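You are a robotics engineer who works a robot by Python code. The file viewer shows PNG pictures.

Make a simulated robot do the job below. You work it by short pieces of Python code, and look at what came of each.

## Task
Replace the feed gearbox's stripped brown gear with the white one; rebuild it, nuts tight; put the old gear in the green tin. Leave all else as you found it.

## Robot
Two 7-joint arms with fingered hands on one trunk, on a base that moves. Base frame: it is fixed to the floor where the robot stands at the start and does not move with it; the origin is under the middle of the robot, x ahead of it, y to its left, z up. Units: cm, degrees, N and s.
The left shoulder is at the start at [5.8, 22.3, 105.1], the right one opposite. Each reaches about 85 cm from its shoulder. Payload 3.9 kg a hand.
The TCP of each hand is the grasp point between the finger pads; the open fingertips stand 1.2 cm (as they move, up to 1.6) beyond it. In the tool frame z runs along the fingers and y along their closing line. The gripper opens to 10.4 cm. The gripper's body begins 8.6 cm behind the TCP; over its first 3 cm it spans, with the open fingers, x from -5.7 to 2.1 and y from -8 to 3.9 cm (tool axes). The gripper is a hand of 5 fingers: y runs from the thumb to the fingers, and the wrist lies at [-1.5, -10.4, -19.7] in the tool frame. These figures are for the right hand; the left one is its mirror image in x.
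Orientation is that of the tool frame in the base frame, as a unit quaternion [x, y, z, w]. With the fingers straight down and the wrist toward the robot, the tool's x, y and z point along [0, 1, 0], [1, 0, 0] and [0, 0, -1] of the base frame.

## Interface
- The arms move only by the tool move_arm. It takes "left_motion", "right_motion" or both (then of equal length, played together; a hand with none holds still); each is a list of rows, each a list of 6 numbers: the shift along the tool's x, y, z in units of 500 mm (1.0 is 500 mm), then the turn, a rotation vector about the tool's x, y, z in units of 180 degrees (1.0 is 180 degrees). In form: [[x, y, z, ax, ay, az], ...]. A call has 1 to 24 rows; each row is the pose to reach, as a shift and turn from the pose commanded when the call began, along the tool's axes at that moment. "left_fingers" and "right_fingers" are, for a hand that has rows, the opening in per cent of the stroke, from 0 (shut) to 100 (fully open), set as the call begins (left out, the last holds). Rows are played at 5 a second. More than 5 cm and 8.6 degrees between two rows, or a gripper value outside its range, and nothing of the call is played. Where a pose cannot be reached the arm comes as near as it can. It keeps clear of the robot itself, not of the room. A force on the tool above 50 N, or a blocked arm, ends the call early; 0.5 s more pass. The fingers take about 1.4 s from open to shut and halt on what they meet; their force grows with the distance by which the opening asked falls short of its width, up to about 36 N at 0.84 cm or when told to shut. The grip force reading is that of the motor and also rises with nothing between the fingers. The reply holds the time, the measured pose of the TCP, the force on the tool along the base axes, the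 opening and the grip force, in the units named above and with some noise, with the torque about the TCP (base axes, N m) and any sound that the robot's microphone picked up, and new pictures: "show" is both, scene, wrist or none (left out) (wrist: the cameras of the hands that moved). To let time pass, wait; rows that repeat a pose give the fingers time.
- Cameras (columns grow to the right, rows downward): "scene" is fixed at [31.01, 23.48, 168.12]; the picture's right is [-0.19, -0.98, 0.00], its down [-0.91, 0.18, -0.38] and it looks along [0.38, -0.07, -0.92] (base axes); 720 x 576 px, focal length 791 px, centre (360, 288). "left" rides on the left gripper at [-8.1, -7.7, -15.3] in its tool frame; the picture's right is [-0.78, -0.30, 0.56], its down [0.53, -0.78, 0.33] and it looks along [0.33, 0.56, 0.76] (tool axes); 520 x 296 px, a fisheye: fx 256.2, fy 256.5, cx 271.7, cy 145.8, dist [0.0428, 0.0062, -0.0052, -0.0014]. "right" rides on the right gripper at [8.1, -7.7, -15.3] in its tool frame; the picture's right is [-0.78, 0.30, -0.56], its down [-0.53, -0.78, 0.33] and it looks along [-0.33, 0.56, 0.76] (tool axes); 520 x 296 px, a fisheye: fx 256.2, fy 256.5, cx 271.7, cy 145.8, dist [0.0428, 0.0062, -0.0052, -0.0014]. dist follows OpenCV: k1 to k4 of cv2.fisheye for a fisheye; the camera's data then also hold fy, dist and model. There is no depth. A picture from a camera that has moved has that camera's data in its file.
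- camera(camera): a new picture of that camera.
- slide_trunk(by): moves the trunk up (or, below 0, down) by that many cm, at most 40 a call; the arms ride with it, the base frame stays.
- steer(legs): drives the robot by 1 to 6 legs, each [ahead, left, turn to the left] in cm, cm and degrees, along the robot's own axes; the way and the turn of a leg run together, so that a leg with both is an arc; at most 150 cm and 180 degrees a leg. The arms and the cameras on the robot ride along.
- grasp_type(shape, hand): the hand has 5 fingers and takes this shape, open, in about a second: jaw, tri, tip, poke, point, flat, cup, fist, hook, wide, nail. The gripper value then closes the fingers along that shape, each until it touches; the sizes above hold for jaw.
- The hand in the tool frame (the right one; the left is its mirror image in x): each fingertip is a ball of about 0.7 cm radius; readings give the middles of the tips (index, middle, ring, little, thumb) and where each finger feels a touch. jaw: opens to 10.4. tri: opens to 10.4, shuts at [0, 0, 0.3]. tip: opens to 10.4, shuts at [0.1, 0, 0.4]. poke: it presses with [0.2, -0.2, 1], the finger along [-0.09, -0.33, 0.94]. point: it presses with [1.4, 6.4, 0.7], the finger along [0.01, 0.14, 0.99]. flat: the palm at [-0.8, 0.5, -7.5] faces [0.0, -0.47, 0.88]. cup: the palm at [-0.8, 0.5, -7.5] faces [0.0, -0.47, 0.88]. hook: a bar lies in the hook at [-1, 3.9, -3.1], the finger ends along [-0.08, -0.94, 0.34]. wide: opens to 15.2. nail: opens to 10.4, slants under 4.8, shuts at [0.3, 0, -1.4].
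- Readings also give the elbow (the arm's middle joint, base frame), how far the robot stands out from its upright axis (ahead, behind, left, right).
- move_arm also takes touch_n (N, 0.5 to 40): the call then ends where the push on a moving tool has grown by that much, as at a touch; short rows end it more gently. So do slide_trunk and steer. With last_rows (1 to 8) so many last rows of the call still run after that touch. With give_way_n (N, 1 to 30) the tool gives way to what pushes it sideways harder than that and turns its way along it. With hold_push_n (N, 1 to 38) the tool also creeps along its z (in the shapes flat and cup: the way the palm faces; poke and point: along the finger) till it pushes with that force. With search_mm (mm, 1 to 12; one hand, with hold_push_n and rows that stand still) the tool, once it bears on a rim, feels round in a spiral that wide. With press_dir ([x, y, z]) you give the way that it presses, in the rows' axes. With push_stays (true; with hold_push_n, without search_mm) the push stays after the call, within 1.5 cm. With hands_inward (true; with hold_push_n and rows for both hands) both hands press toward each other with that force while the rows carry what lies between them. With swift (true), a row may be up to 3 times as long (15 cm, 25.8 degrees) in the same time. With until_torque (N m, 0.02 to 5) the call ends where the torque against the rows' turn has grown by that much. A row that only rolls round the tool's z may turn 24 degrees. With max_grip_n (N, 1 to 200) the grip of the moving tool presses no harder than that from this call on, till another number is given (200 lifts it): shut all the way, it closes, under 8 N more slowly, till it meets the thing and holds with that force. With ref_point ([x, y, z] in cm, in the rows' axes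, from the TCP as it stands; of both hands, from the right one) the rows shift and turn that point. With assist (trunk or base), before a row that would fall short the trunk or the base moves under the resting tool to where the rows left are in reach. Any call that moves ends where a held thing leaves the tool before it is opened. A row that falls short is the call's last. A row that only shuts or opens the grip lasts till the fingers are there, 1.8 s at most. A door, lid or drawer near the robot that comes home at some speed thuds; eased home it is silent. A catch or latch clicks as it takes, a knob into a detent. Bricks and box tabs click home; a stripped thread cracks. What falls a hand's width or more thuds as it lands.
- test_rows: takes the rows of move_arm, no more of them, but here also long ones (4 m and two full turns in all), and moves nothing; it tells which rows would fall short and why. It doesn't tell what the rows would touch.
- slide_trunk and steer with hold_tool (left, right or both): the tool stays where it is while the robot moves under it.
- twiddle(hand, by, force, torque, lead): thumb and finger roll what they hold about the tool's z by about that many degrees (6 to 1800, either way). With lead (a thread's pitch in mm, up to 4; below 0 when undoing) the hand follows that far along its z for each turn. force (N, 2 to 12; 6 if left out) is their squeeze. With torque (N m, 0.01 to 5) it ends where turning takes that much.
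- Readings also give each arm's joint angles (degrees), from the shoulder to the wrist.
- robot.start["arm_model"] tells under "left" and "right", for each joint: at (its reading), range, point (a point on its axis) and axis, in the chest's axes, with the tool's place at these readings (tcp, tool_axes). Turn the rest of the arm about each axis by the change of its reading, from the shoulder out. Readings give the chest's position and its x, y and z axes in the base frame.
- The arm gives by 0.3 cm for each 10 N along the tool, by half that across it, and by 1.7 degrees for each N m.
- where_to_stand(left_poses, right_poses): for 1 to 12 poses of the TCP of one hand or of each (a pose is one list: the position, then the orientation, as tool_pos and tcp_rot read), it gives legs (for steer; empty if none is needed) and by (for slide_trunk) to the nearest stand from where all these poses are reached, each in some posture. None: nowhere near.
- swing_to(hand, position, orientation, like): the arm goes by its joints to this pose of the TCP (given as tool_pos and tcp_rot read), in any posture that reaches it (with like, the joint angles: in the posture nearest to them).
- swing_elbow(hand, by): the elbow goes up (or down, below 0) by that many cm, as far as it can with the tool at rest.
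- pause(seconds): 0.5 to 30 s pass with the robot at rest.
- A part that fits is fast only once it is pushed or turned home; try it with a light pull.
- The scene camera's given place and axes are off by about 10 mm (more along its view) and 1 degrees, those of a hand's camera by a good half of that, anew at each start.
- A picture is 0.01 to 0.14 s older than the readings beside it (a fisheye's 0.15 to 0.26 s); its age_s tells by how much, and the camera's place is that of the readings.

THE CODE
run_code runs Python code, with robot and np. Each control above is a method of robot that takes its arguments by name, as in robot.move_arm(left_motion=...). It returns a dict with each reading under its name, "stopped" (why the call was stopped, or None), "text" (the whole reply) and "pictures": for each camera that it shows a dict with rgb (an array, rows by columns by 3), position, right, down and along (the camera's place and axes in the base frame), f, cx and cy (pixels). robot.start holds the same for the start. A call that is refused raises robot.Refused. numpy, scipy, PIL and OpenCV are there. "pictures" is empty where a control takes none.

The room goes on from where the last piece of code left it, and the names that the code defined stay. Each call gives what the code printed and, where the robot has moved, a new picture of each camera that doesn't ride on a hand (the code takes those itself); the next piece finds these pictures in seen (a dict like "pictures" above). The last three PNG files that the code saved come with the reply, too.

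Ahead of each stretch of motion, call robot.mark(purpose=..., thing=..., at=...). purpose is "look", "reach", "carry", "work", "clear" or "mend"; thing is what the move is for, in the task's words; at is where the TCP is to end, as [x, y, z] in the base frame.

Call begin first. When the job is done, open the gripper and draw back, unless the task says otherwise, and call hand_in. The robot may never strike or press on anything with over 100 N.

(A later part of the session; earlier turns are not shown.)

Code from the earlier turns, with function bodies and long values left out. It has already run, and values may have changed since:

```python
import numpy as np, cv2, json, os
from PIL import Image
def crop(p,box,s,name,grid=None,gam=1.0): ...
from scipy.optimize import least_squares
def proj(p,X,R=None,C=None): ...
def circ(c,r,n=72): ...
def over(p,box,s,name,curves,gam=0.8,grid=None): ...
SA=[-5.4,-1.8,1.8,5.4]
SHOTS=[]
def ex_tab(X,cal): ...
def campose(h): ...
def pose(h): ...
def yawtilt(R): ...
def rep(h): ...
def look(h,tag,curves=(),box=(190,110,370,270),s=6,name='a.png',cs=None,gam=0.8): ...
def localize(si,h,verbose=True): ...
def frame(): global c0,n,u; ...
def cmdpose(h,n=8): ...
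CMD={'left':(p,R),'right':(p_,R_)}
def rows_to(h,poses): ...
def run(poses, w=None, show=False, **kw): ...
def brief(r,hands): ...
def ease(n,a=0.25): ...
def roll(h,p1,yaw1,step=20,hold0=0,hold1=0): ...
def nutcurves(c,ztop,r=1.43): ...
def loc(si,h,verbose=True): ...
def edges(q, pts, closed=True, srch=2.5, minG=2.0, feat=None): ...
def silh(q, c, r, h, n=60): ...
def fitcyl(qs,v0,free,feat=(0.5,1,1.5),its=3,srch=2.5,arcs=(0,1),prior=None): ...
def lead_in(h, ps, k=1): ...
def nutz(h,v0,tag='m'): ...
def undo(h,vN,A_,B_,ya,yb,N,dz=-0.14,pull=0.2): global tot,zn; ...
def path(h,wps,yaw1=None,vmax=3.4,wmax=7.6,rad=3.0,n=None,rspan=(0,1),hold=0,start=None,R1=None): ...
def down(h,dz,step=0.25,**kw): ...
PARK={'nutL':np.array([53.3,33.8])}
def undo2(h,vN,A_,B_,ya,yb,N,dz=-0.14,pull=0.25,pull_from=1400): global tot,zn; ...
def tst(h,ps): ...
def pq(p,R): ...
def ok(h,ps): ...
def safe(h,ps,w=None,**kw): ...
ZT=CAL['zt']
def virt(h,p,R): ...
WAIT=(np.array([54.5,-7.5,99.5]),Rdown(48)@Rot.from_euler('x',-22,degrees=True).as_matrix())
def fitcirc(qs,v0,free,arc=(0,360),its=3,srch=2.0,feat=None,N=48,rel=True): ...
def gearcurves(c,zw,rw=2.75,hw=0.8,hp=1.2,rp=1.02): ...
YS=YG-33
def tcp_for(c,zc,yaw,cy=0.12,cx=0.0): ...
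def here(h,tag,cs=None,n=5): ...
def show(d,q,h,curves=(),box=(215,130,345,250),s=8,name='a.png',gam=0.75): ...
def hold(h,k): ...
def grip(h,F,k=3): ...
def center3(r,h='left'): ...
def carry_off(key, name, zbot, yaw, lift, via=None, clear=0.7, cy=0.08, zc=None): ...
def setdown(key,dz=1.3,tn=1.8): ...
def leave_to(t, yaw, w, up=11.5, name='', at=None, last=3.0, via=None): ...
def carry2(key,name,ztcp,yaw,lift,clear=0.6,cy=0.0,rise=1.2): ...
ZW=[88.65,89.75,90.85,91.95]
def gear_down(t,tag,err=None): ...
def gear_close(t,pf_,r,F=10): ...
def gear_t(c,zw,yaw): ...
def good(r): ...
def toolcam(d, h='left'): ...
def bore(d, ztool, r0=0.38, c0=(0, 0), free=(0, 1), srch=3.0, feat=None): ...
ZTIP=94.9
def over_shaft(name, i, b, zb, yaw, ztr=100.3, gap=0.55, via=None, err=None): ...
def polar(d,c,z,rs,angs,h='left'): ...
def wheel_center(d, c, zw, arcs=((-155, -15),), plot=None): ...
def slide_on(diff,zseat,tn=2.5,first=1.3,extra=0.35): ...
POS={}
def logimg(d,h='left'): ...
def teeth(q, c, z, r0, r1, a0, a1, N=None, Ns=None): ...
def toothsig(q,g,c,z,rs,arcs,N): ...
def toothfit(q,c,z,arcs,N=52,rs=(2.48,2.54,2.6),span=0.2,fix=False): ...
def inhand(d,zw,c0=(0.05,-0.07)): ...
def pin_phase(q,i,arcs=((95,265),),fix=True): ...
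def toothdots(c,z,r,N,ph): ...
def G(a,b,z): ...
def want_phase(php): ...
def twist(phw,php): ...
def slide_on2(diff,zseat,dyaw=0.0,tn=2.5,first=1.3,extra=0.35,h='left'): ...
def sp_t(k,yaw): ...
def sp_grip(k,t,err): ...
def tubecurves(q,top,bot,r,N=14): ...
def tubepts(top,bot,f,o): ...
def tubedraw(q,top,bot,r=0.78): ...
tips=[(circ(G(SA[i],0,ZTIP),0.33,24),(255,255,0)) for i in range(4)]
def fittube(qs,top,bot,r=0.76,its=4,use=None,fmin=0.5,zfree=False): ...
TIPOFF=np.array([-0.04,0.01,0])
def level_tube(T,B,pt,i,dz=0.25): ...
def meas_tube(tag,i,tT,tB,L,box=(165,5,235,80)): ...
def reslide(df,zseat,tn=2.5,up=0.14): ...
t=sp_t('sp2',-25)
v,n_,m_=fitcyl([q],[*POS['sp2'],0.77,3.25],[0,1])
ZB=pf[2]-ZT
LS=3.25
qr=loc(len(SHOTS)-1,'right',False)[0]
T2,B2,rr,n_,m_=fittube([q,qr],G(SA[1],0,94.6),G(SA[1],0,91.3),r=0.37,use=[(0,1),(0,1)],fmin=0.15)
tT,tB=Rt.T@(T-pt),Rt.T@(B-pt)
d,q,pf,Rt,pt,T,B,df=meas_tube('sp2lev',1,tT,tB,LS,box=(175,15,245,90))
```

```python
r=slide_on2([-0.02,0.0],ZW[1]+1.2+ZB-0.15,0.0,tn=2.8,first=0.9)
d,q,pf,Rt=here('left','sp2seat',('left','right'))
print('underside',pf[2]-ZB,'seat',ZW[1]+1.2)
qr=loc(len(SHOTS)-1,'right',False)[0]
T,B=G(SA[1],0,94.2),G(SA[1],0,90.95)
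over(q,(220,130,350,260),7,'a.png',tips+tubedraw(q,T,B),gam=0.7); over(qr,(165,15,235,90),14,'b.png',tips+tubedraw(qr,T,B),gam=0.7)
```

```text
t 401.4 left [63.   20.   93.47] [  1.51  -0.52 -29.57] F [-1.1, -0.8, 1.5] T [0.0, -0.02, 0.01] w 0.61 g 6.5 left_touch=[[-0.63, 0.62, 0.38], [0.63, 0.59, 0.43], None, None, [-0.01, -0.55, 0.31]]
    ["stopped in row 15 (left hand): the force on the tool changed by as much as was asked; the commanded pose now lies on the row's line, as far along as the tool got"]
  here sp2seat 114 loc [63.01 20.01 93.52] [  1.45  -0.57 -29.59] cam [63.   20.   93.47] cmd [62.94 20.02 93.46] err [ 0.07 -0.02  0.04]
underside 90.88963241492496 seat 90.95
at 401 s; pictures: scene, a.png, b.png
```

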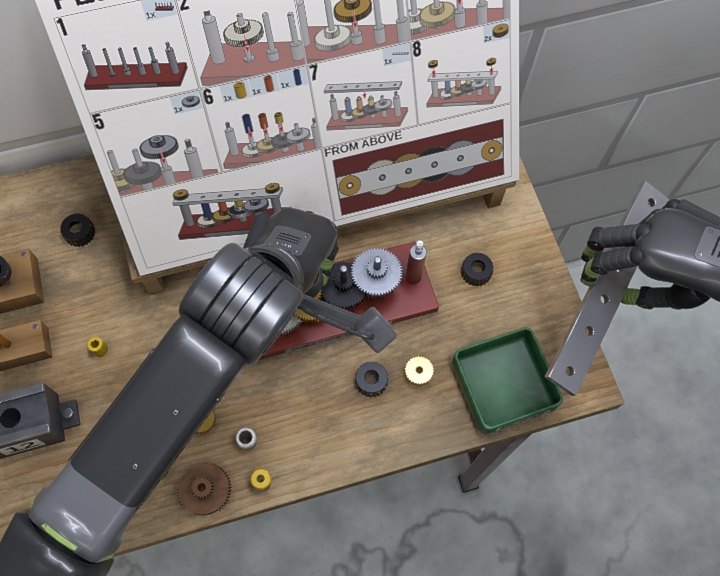

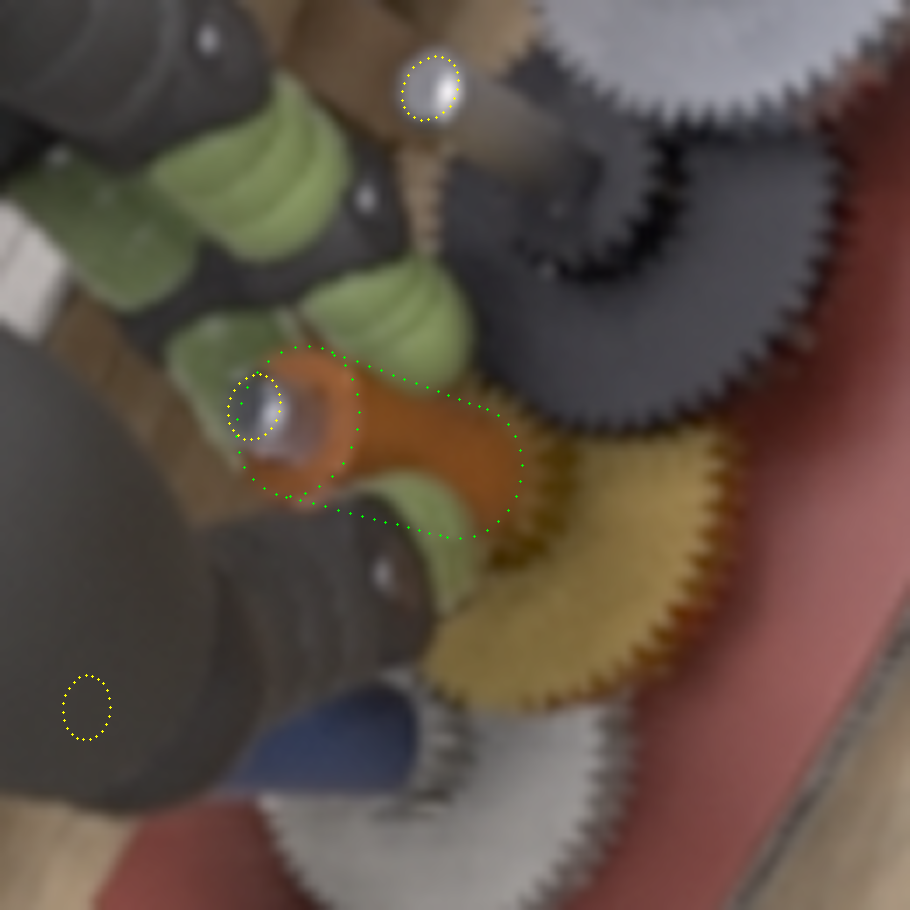

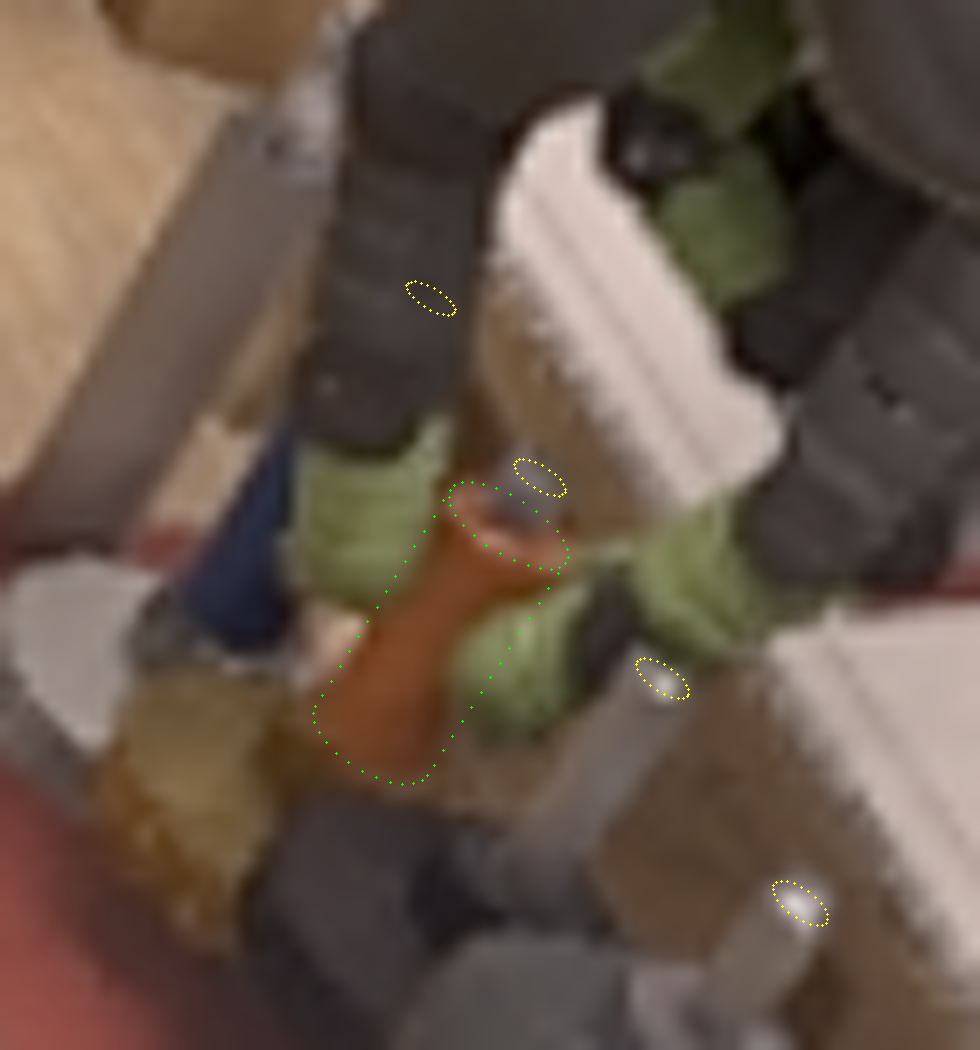

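```python
t=sp_t('sp3',-20)+[0,0,0.06]
r=leave_to(t,-20,2.7,up=6.5,name='yellow spacer',last=2.6)
d,q,pf,Rt=here('left','sp3_pre',('left',))
v,n_,m_=fitcyl([q],[*POS['sp3'],0.77,2.15],[0,1]); print(v,n_,m_,fitcirc([q],[*POS['sp3'],0.4],[0,1]))
show(d,q,'left',[circ(POS['sp3'],0.77,30),circ(POS['sp3'],0.4,20),(circ([*POS['sp3'][:2],ZT],0.77,30),(255,0,255))],box=(220,130,370,270),s=6,name='b.png',gam=0.7)
if np.abs(v[:2]-POS['sp3'][:2]).max()<0.15:
    r,d,q,pf,Rt=sp_grip('sp3',t,[0.1,0.0,0.12])
    show(d,q,'left',[circ(POS['sp3'],0.75,30),circ(POS['sp3'],0.38,20),(circ([*POS['sp3'][:2],ZT],0.75,30),(255,0,255))],box=(235,150,325,240),s=10,name='a.png',gam=0.7)
```

```text
t 406.6 left [63.34 43.47 89.93] [  0.26   0.14 -20.24] F [-0.2, -1.0, 0.6] T [0.02, -0.02, 0.01] w 2.58 g 0.0
  here sp3_pre 115 loc [63.32 43.4  89.97] [  0.16   0.06 -20.31] cam [63.34 43.47 89.93] cmd [63.3  43.24 90.06] err [ 0.03  0.18 -0.1 ]
[63.43 43.27 88.08  0.77  2.15] 60 0.09284024021744605 (array([63.39, 43.25, 88.08,  0.4 ]), 48, np.float64(0.11))
t 408.0 left [63.09 43.28 87.37] [  0.18   0.09 -20.39] F [0.0, 0.4, -0.1] T [0.0, -0.02, 0.0] w 2.58 g 0.2 left_mean force=[-0.07, -0.2, 0.05]
  here sp3_down 116 loc [63.26 43.3  87.43] [  0.2    0.11 -20.33] cam [63.09 43.28 87.37] cmd [63.2  43.24 87.34] err [0.01 0.05 0.08]
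  off [-0.09  0.05 -0.04]
t 409.9 left [63.23 43.26 87.34] [  0.27   0.05 -20.27] F [-1.0, 0.1, -0.4] T [0.02, 0.02, -0.01] w 0.55 g 5.7 left_mean force=[-0.02, -0.14, 0.09] left_touch=[[-0.5, 0.59, 0.44], [0.5, 0.71, 0.45], None, None, [-0.02, -0.59, 0.36]]
  tips [[-0.82, 0.93, 0.47], [0.91, 1.11, 0.38], [-0.03, -1.16, 0.37]] (array([0.14, 0.1 ]), np.float64(1.2704208110111732)) True
  here sp3_grip2 117 loc [63.32 43.24 87.4 ] [  0.14   0.09 -20.34] cam [63.23 43.26 87.34] cmd [63.27 43.2  87.34] err [0.02 0.05 0.04]
at 410 s; pictures: scene, b.png, a.png
```

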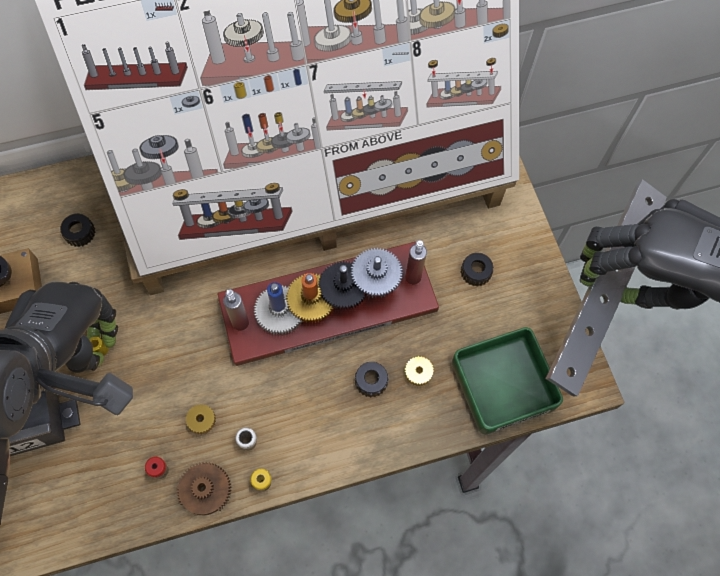

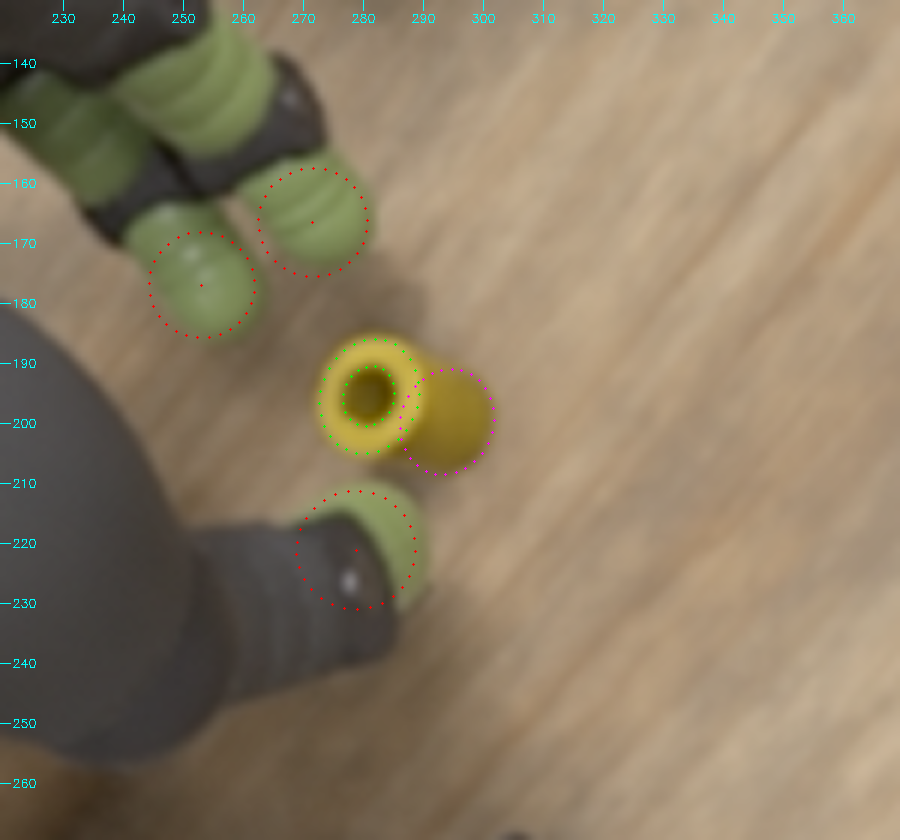

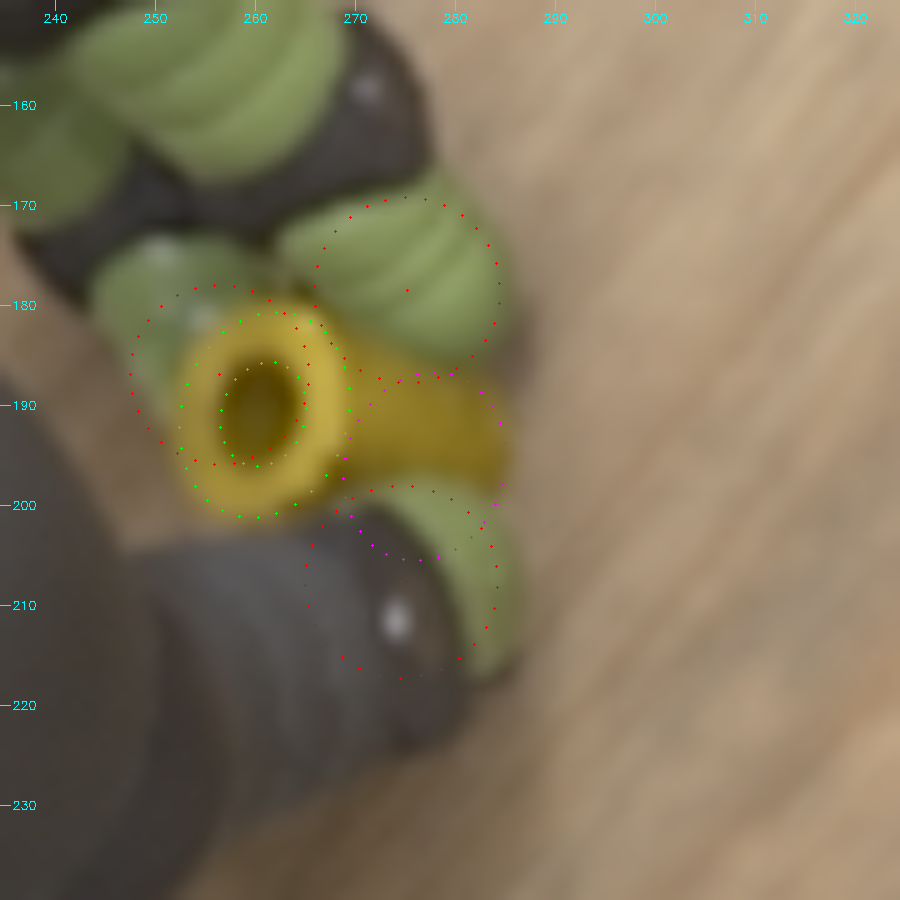

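```python
ZB=pf[2]-ZT; LS=2.15; print(ZB)
r=over_shaft('yellow spacer',2,[-0.04,0.05],ZB,YS,ztr=99.5,gap=0.45,err=np.array([0.17,-0.09,0.12]))
tT,tB=np.array([0.0,0.06,ZB-LS]),np.array([-0.04,0.05,ZB])
d,q,pf,Rt,pt,T,B,df=meas_tube('sp3hover',2,tT,tB,LS,box=(180,30,250,105))
for i in (0,1,3): print(i,fitcirc([q],[*G(SA[i],0,ZTIP),0.33],[0,1],srch=2.0)[0]-[*G(SA[i],0,ZTIP),0])
qr=loc(len(SHOTS)-1,'right',False)[0]
T2,B2,rr,n_,m_=fittube([q,qr],G(SA[2],0,94.6),G(SA[2],0,92.3),r=0.37,use=[(0,1),(0,1)],fmin=0.15); print(T2-G(SA[2],0,94.6),B2-G(SA[2],0,92.3),rr,n_,m_)
```

```text
1.450374457993334
t 415.6 left [63.25 16.38 96.76] [  0.01   0.12 -29.4 ] F [-1.0, 0.6, -0.9] T [-0.01, 0.02, 0.0] w 0.55 g 7.7 left_mean force=[-0.12, 0.25, -0.23] left_touch=[[-0.46, 0.48, 0.4], [0.48, 0.78, 0.39], None, None, [-0.08, -0.66, 0.32]]
  here sp3hover 118 loc [63.21 16.42 96.84] [  0.02   0.04 -29.44] cam [63.25 16.38 96.76] cmd [63.07 16.44 96.68] err [ 0.15 -0.03  0.13]
  fit 0.5564605566001316 112 0.25 bot-tip [-0.27 -0.09  0.64] tilt deg [12.69  6.05] tool [ 0.11  0.18 -0.85] [-0.32 -0.12  1.3 ]
0 [-0.04  0.03  0.    0.33]
1 [-0.08  0.    0.    0.33]
3 [-0.04  0.06  0.    0.33]
[ 0.   -0.01  0.  ] [0.06 0.02 0.  ] 0.419539164426532 54 0.11
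at 416 s; pictures: scene, a.png, b.png
```

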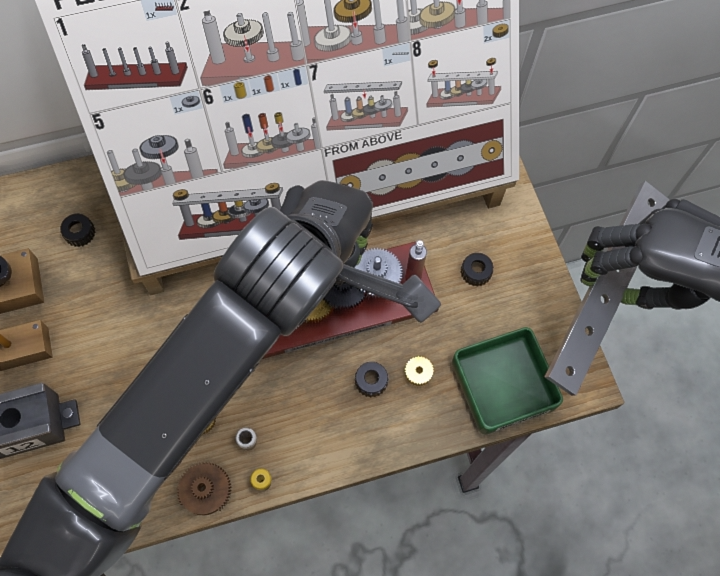

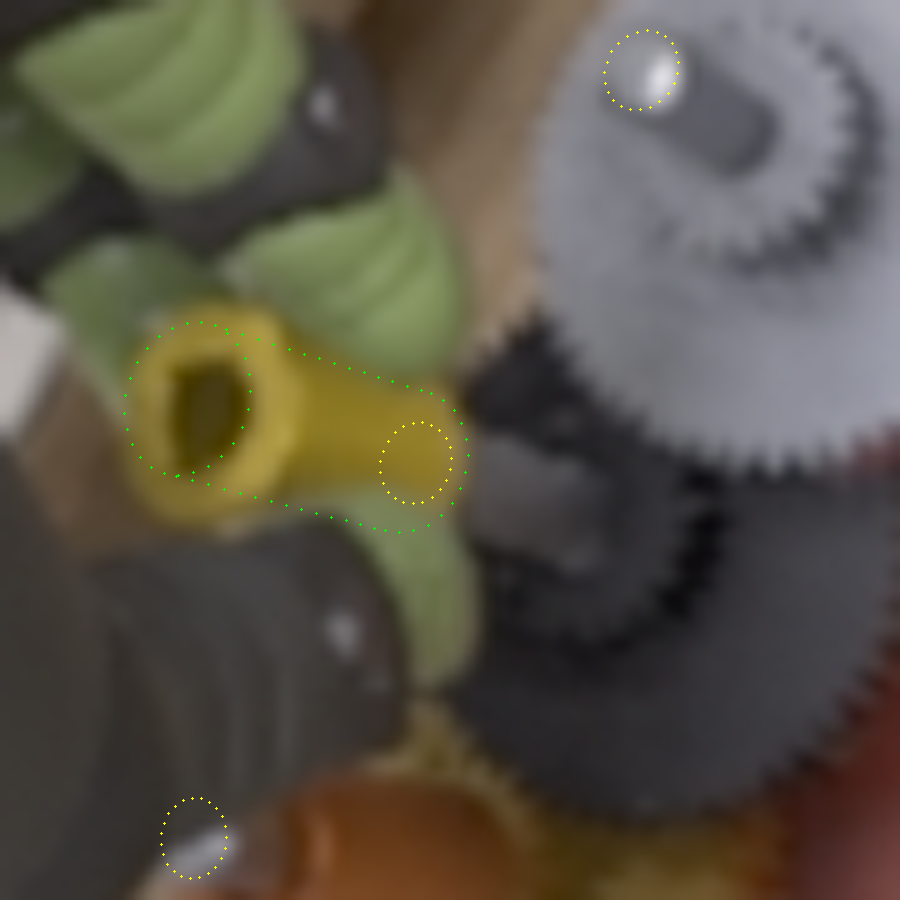

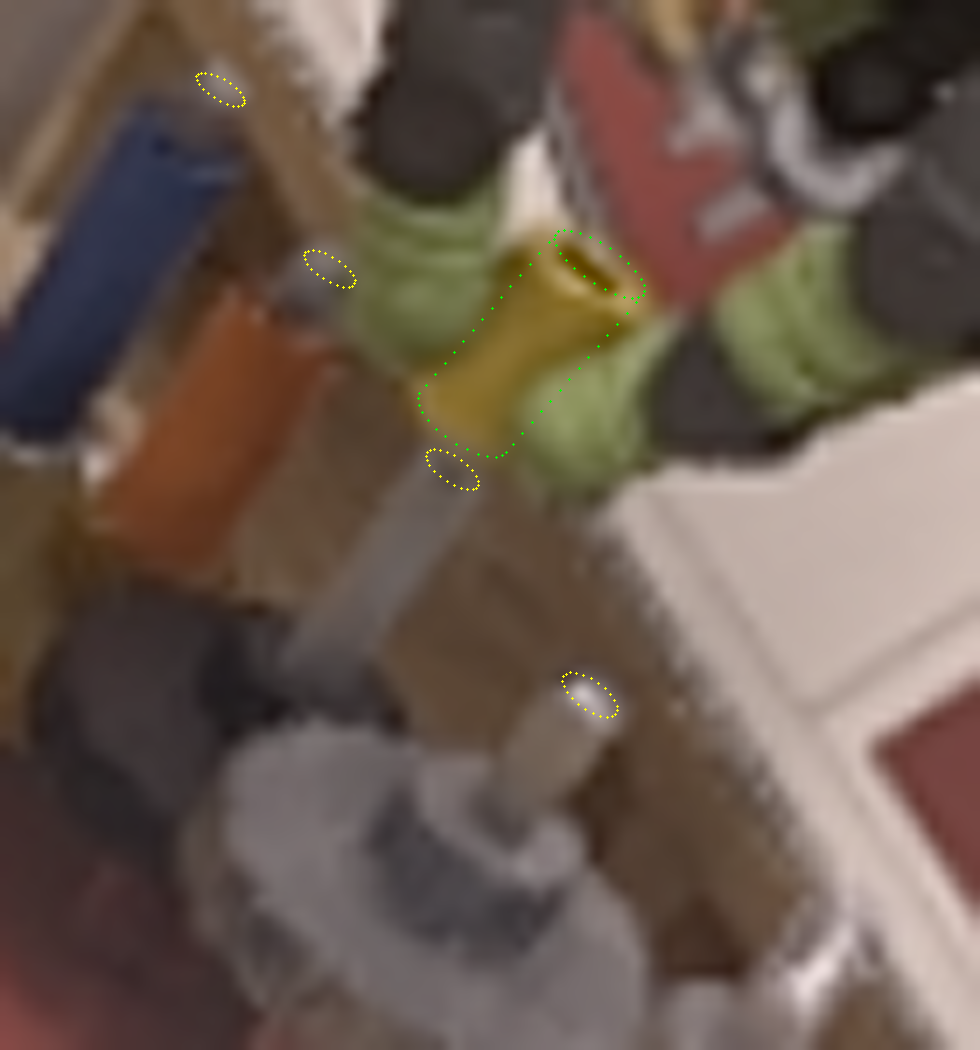

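```python
def fitshort(q,qr,top,bot,r=0.79):
    vt,n_,m_=fitcirc([q],[*top,0.42],[0,1],feat=(1,1,1)); T=vt[:3]; print('  top',Rt.T@(T-pt),n_,m_)
    v=np.array(bot[:2],float)
    for it in range(4):
        E=[]
        for qq,(a0,a1) in ((q,(-38,15)),(qr,(-45,45))):
            w=np.array(qq['position'])-bot; a=np.arctan2(w[1],w[0])+np.radians(np.linspace(a0,a1,12)); o=r*np.c_[np.cos(a),np.sin(a),0*a]
            e=edges(qq,np.r_[v,bot[2]]+o,srch=2.0,feat=(0.3,1,2))
            if e: E.append((qq,o[[x[0] for x in e]],np.array([x[1] for x in e]),np.array([x[2] for x in e])))
        f=lambda z:np.concatenate([((proj(qq,np.r_[z,bot[2]]+o)-uv)*nr).sum(1)/0.3 for qq,o,uv,nr in E]+[(z-T[:2])/0.1])
        v=least_squares(f,v,loss='soft_l1').x
    return T,np.r_[v,bot[2]]
T,B=fitshort(q,qr,pt+Rt@tT,pt+Rt@tB)
df=B-G(SA[2],0,ZTIP)-TIPOFF; print('bot-tip',df,'top-axis',T-G(SA[2],0,ZTIP)-TIPOFF,'tilt',np.degrees((T-B)[:2]/LS),Rt.T@(B-pt))
over(q,(240,150,330,240),10,'a.png',tips+tubedraw(q,T,B,0.79)+[circ(T,0.42,24)],gam=0.7); over(qr,(190,35,240,85),20,'b.png',tips+tubedraw(qr,T,B,0.79),gam=0.7)
```

```text
top [ 0.12  0.08 -0.7 ] 39 0.15
bot-tip [-0.09  0.37  0.49] top-axis [0.11 0.19 2.64] tilt [ 5.58 -4.9 ] [ 0.17 -0.19  1.45]
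at 416 s; pictures: a.png, b.png
```

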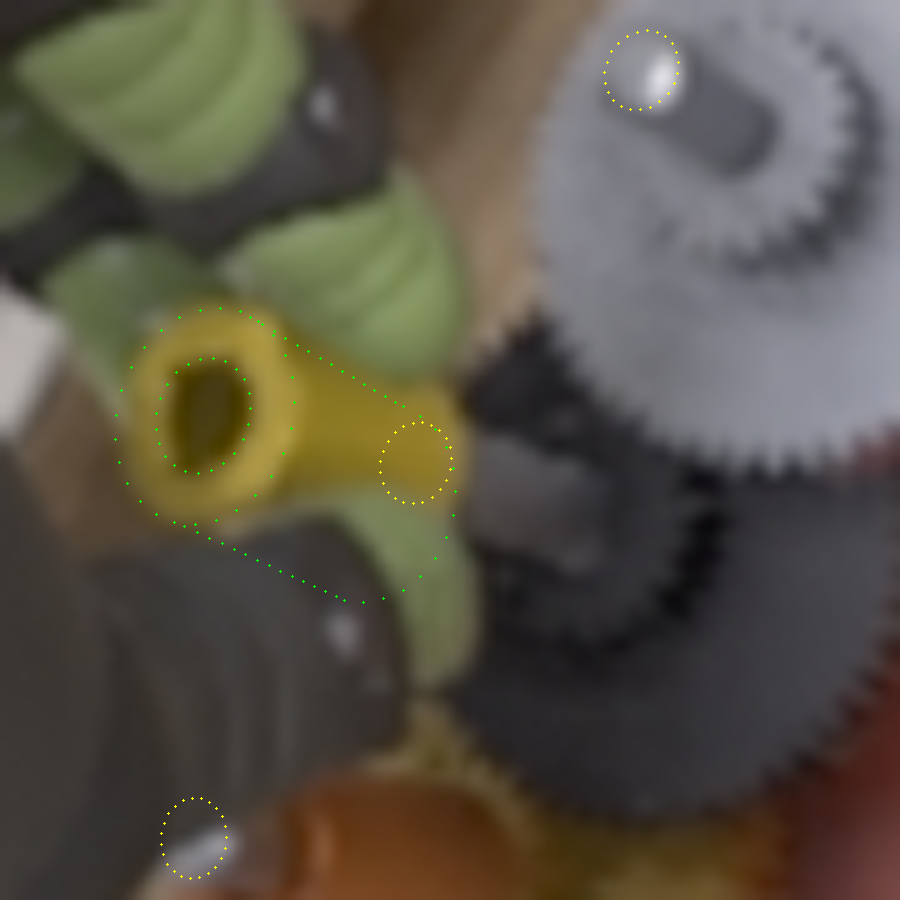

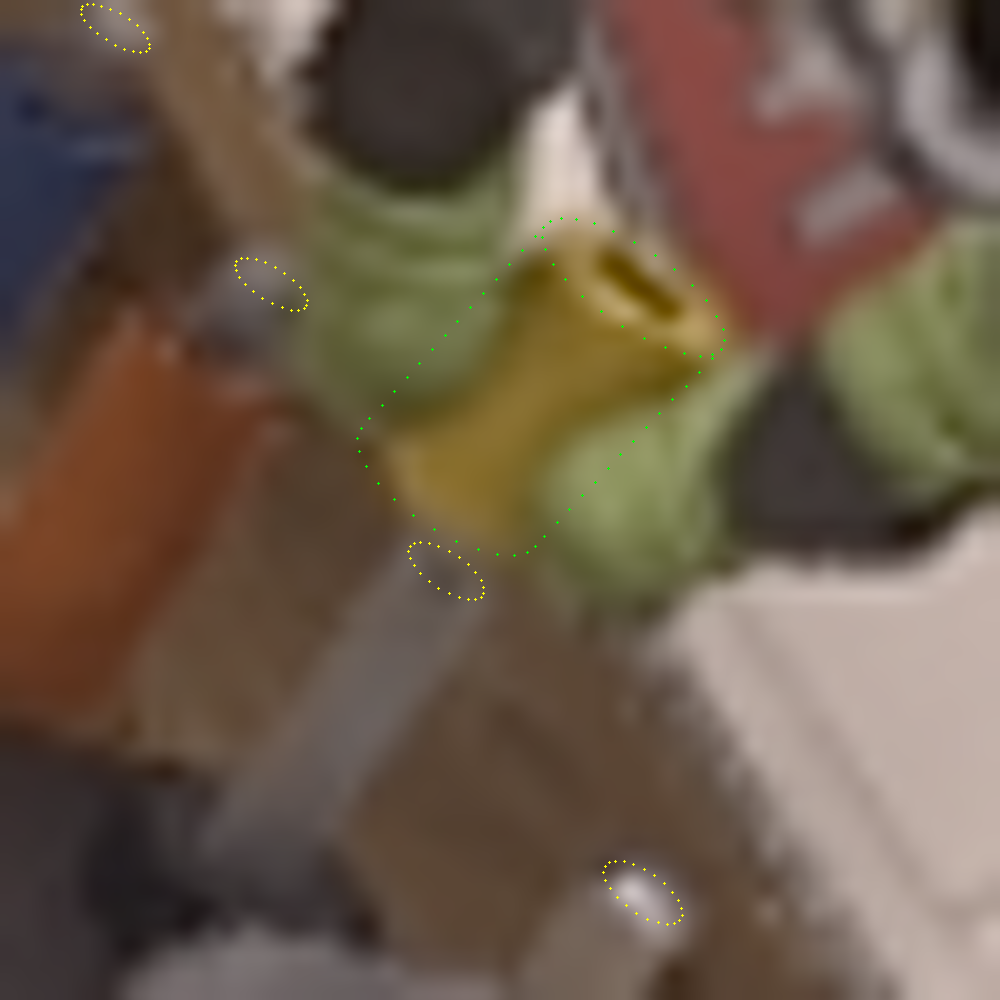

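```python
ims=[]
for si in (117,118):
    qq=toolcam(SHOTS[si]); f=lambda x,y,z:np.array([y,x,-z])
    T_,B_=f(0.08,0.06,-0.70),f(0.0,0.02,1.45)
    ims.append(over(qq,(248,172,296,212),18,None,tubedraw(qq,T_,B_,0.79)+[circ(T_,0.4,24)],gam=0.7))
Image.fromarray(np.hstack(ims)).save('a.png')
T,B=pt+Rt@[0.08,0.06,-0.7],pt+Rt@[0.0,0.02,1.45]
over(qr,(190,35,240,85),20,'b.png',tips+tubedraw(qr,T,B,0.79),gam=0.7)
p117,R117=SHOTS[117]['left_loc']; print('table pos in tool',R117.T@(np.array([63.40,43.26,p117[2]])-p117))
print(B-G(SA[2],0,ZTIP)-TIPOFF,T-G(SA[2],0,ZTIP)-TIPOFF)
```

```text
table pos in tool [ 0.05  0.07 -0.  ]
[0.01 0.12 0.49] [0.08 0.17 2.64]
at 416 s; pictures: a.png, b.png
```

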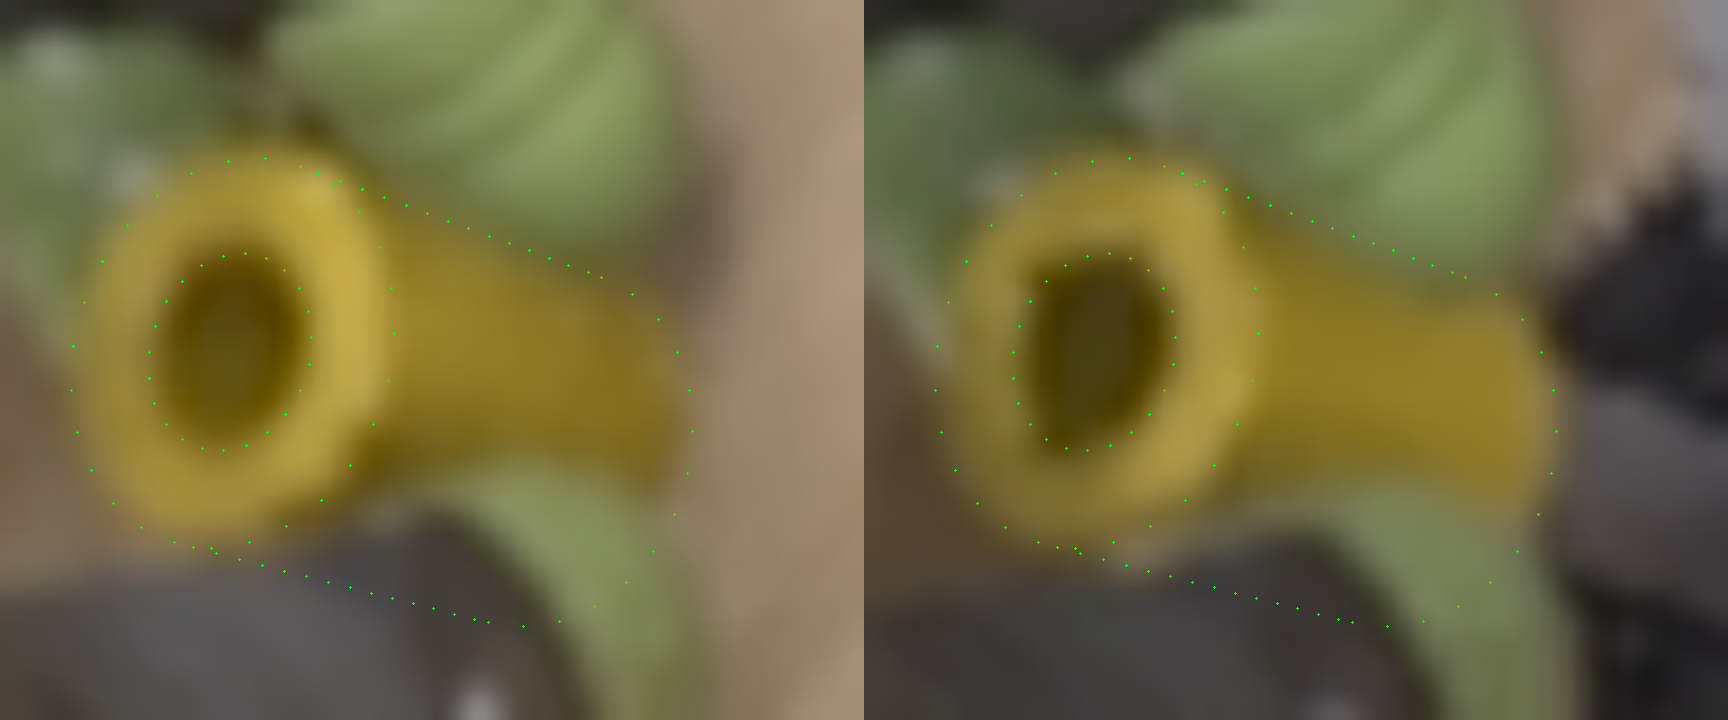

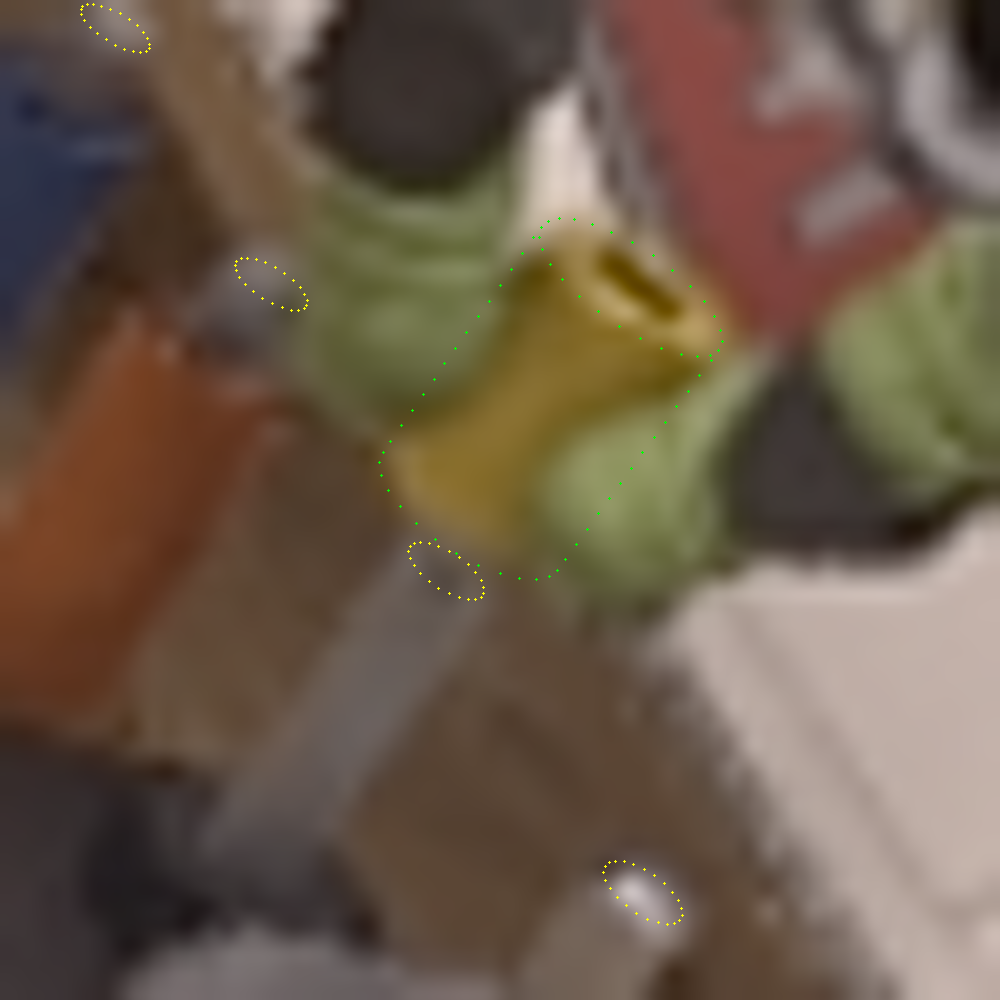

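```python
robot.mark(purpose='work',thing='yellow spacer',at=[float(x) for x in G(SA[2],0,93.5)])
r=slide_on2([0.0,0.08],ZW[2]+1.2+ZB-0.15,0.0,tn=2.8,first=1.0)
d,q,pf,Rt=here('left','sp3seat',('left','right'))
print('underside',pf[2]-ZB,'seat',ZW[2]+1.2)
qr=loc(len(SHOTS)-1,'right',False)[0]
T,B=G(SA[2],0,94.2),G(SA[2],0,92.05)
over(q,(220,130,350,260),7,'a.png',tips+tubedraw(q,T,B),gam=0.7); over(qr,(175,25,245,100),14,'b.png',tips+tubedraw(qr,T,B),gam=0.7)
```

```text
t 418.6 left [63.33 16.32 93.46] [  0.01   0.1  -29.4 ] F [-0.3, 0.1, 0.8] T [0.01, 0.0, 0.06] w 0.54 g 6.5 left_touch=[[-0.66, 0.48, 0.47], [0.51, 0.65, 0.52], None, None, [-0.03, -0.73, 0.29]]
    ["stopped in row 13 (left hand): the force on the tool changed by as much as was asked; the commanded pose now lies on the row's line, as far along as the tool got"]
  here sp3seat 119 loc [63.18 16.35 93.42] [  0.     0.04 -29.42] cam [63.33 16.32 93.46] cmd [63.04 16.35 93.28] err [ 0.19 -0.    0.15]
underside 91.98082501950768 seat 92.05
at 419 s; pictures: scene, a.png, b.png
```

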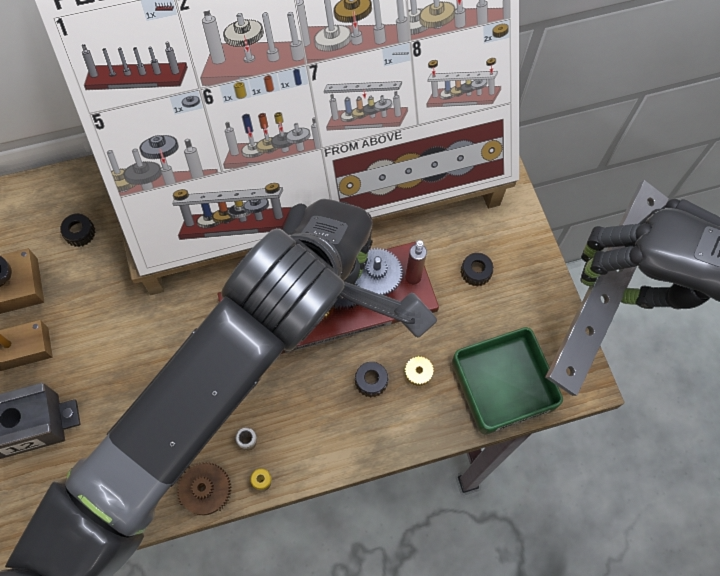

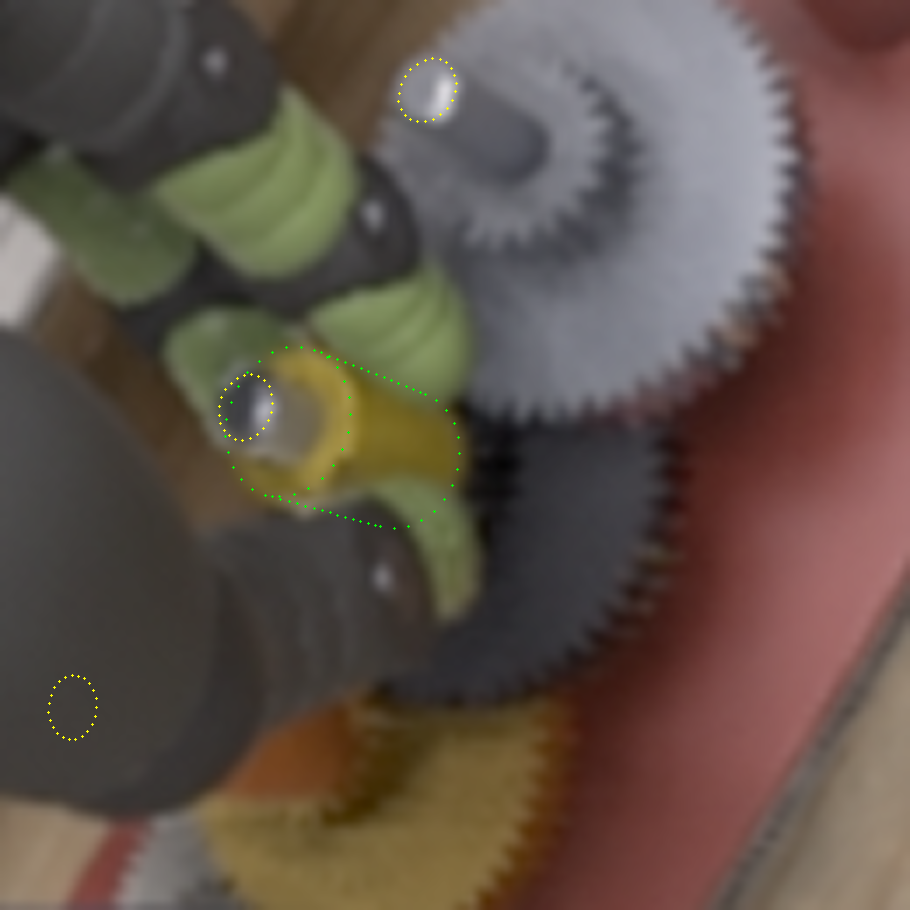

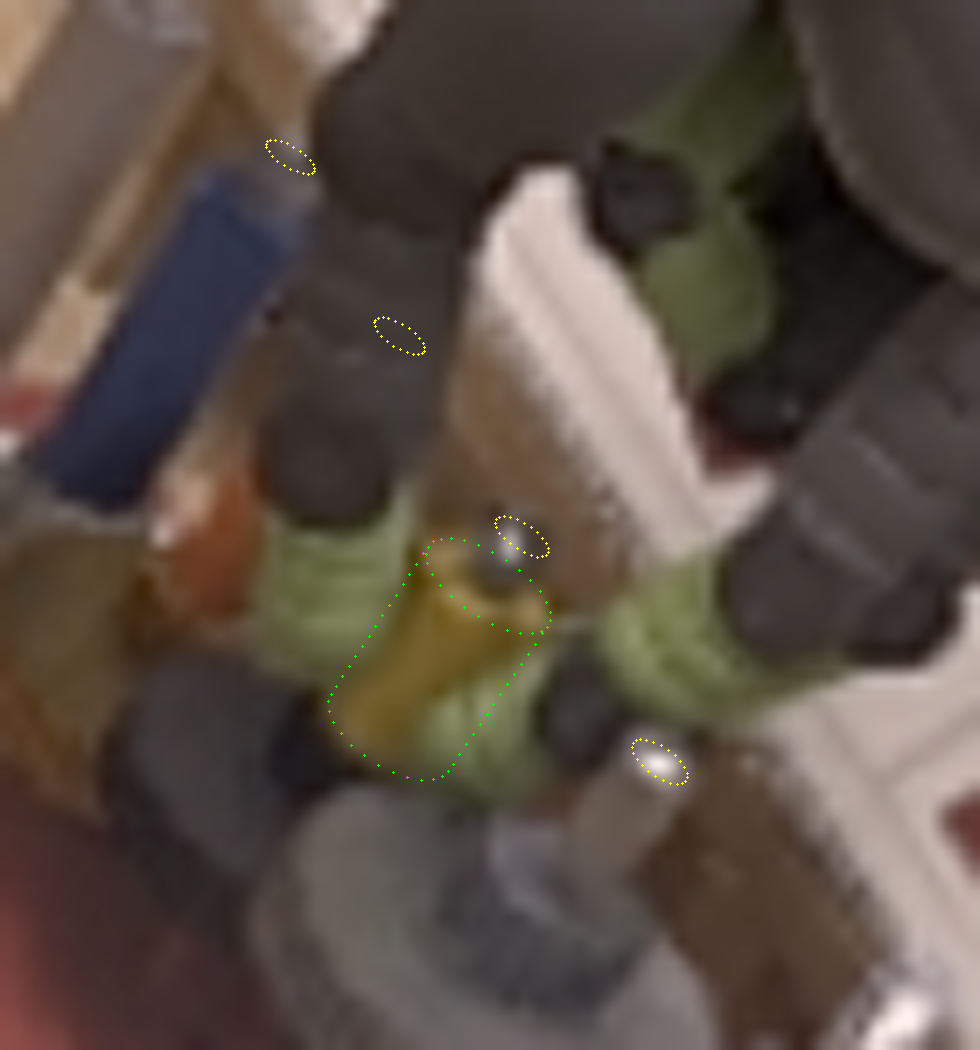

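```python
print(SHOTS[42].keys(),SHOTS[43].keys(),SHOTS[44].keys()); print(PARK['plate_cmd'][0],yawtilt(PARK['plate_cmd'][1]))
for si in (41,42,43): print(si,SHOTS[si]['st']['left_tool_pos'],SHOTS[si]['st']['right_tool_pos'],SHOTS[si]['st']['right_joint angles'],SHOTS[si]['st']['right_elbow'])
ims=[crop(SHOTS[i]['right'],(0,0,520,296),2,None,20,0.9) for i in (42,43)]
Image.fromarray(np.vstack(ims)).save('a.png')
ims=[crop(SHOTS[i]['scene'],(160,150,560,450),2,None,20,0.9) for i in (42,43) if 'scene' in SHOTS[i]]
if ims: Image.fromarray(np.hstack(ims)).save('b.png')
print(CMD['right'][0],yawtilt(CMD['right'][1]),WAIT)
```

```text
dict_keys(['tag', 'st', 'scene', 'left', 'left_pose', 'right', 'right_pose', 'right_loc']) dict_keys(['tag', 'st', 'scene', 'left', 'left_pose', 'right', 'right_pose', 'right_loc']) dict_keys(['tag', 'st', 'scene', 'left', 'left_pose', 'right', 'right_pose', 'right_loc', 'left_loc'])
[63.19 18.09 94.97] [ 0.   -0.    3.34]
41 [60.47, 41.93, 100.06] [63.09, 18.09, 97.25] [113.8, -10.0, -90.5, 58.4, -109.9, 79.8, -112.6] [40.05, -11.5, 114.14]
42 [60.49, 41.94, 100.05] [63.14, 18.05, 94.93] [111.9, -9.5, -92.0, 60.2, -111.3, 78.3, -110.6] [40.31, -11.96, 113.03]
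43 [60.48, 41.94, 100.05] [63.18, 18.07, 98.52] [114.9, -10.5, -90.0, 57.0, -109.0, 80.3, -113.8] [39.69, -11.47, 114.45]
[54.5 -7.5 99.5] [  9.21 -20.69  47.39] (array([54.5, -7.5, 99.5]), array([[-0.74,  0.62,  0.25],
       [ 0.67,  0.69,  0.28],
       [ 0.  ,  0.37, -0.93]]))
at 419 s; pictures: a.png, b.png
```

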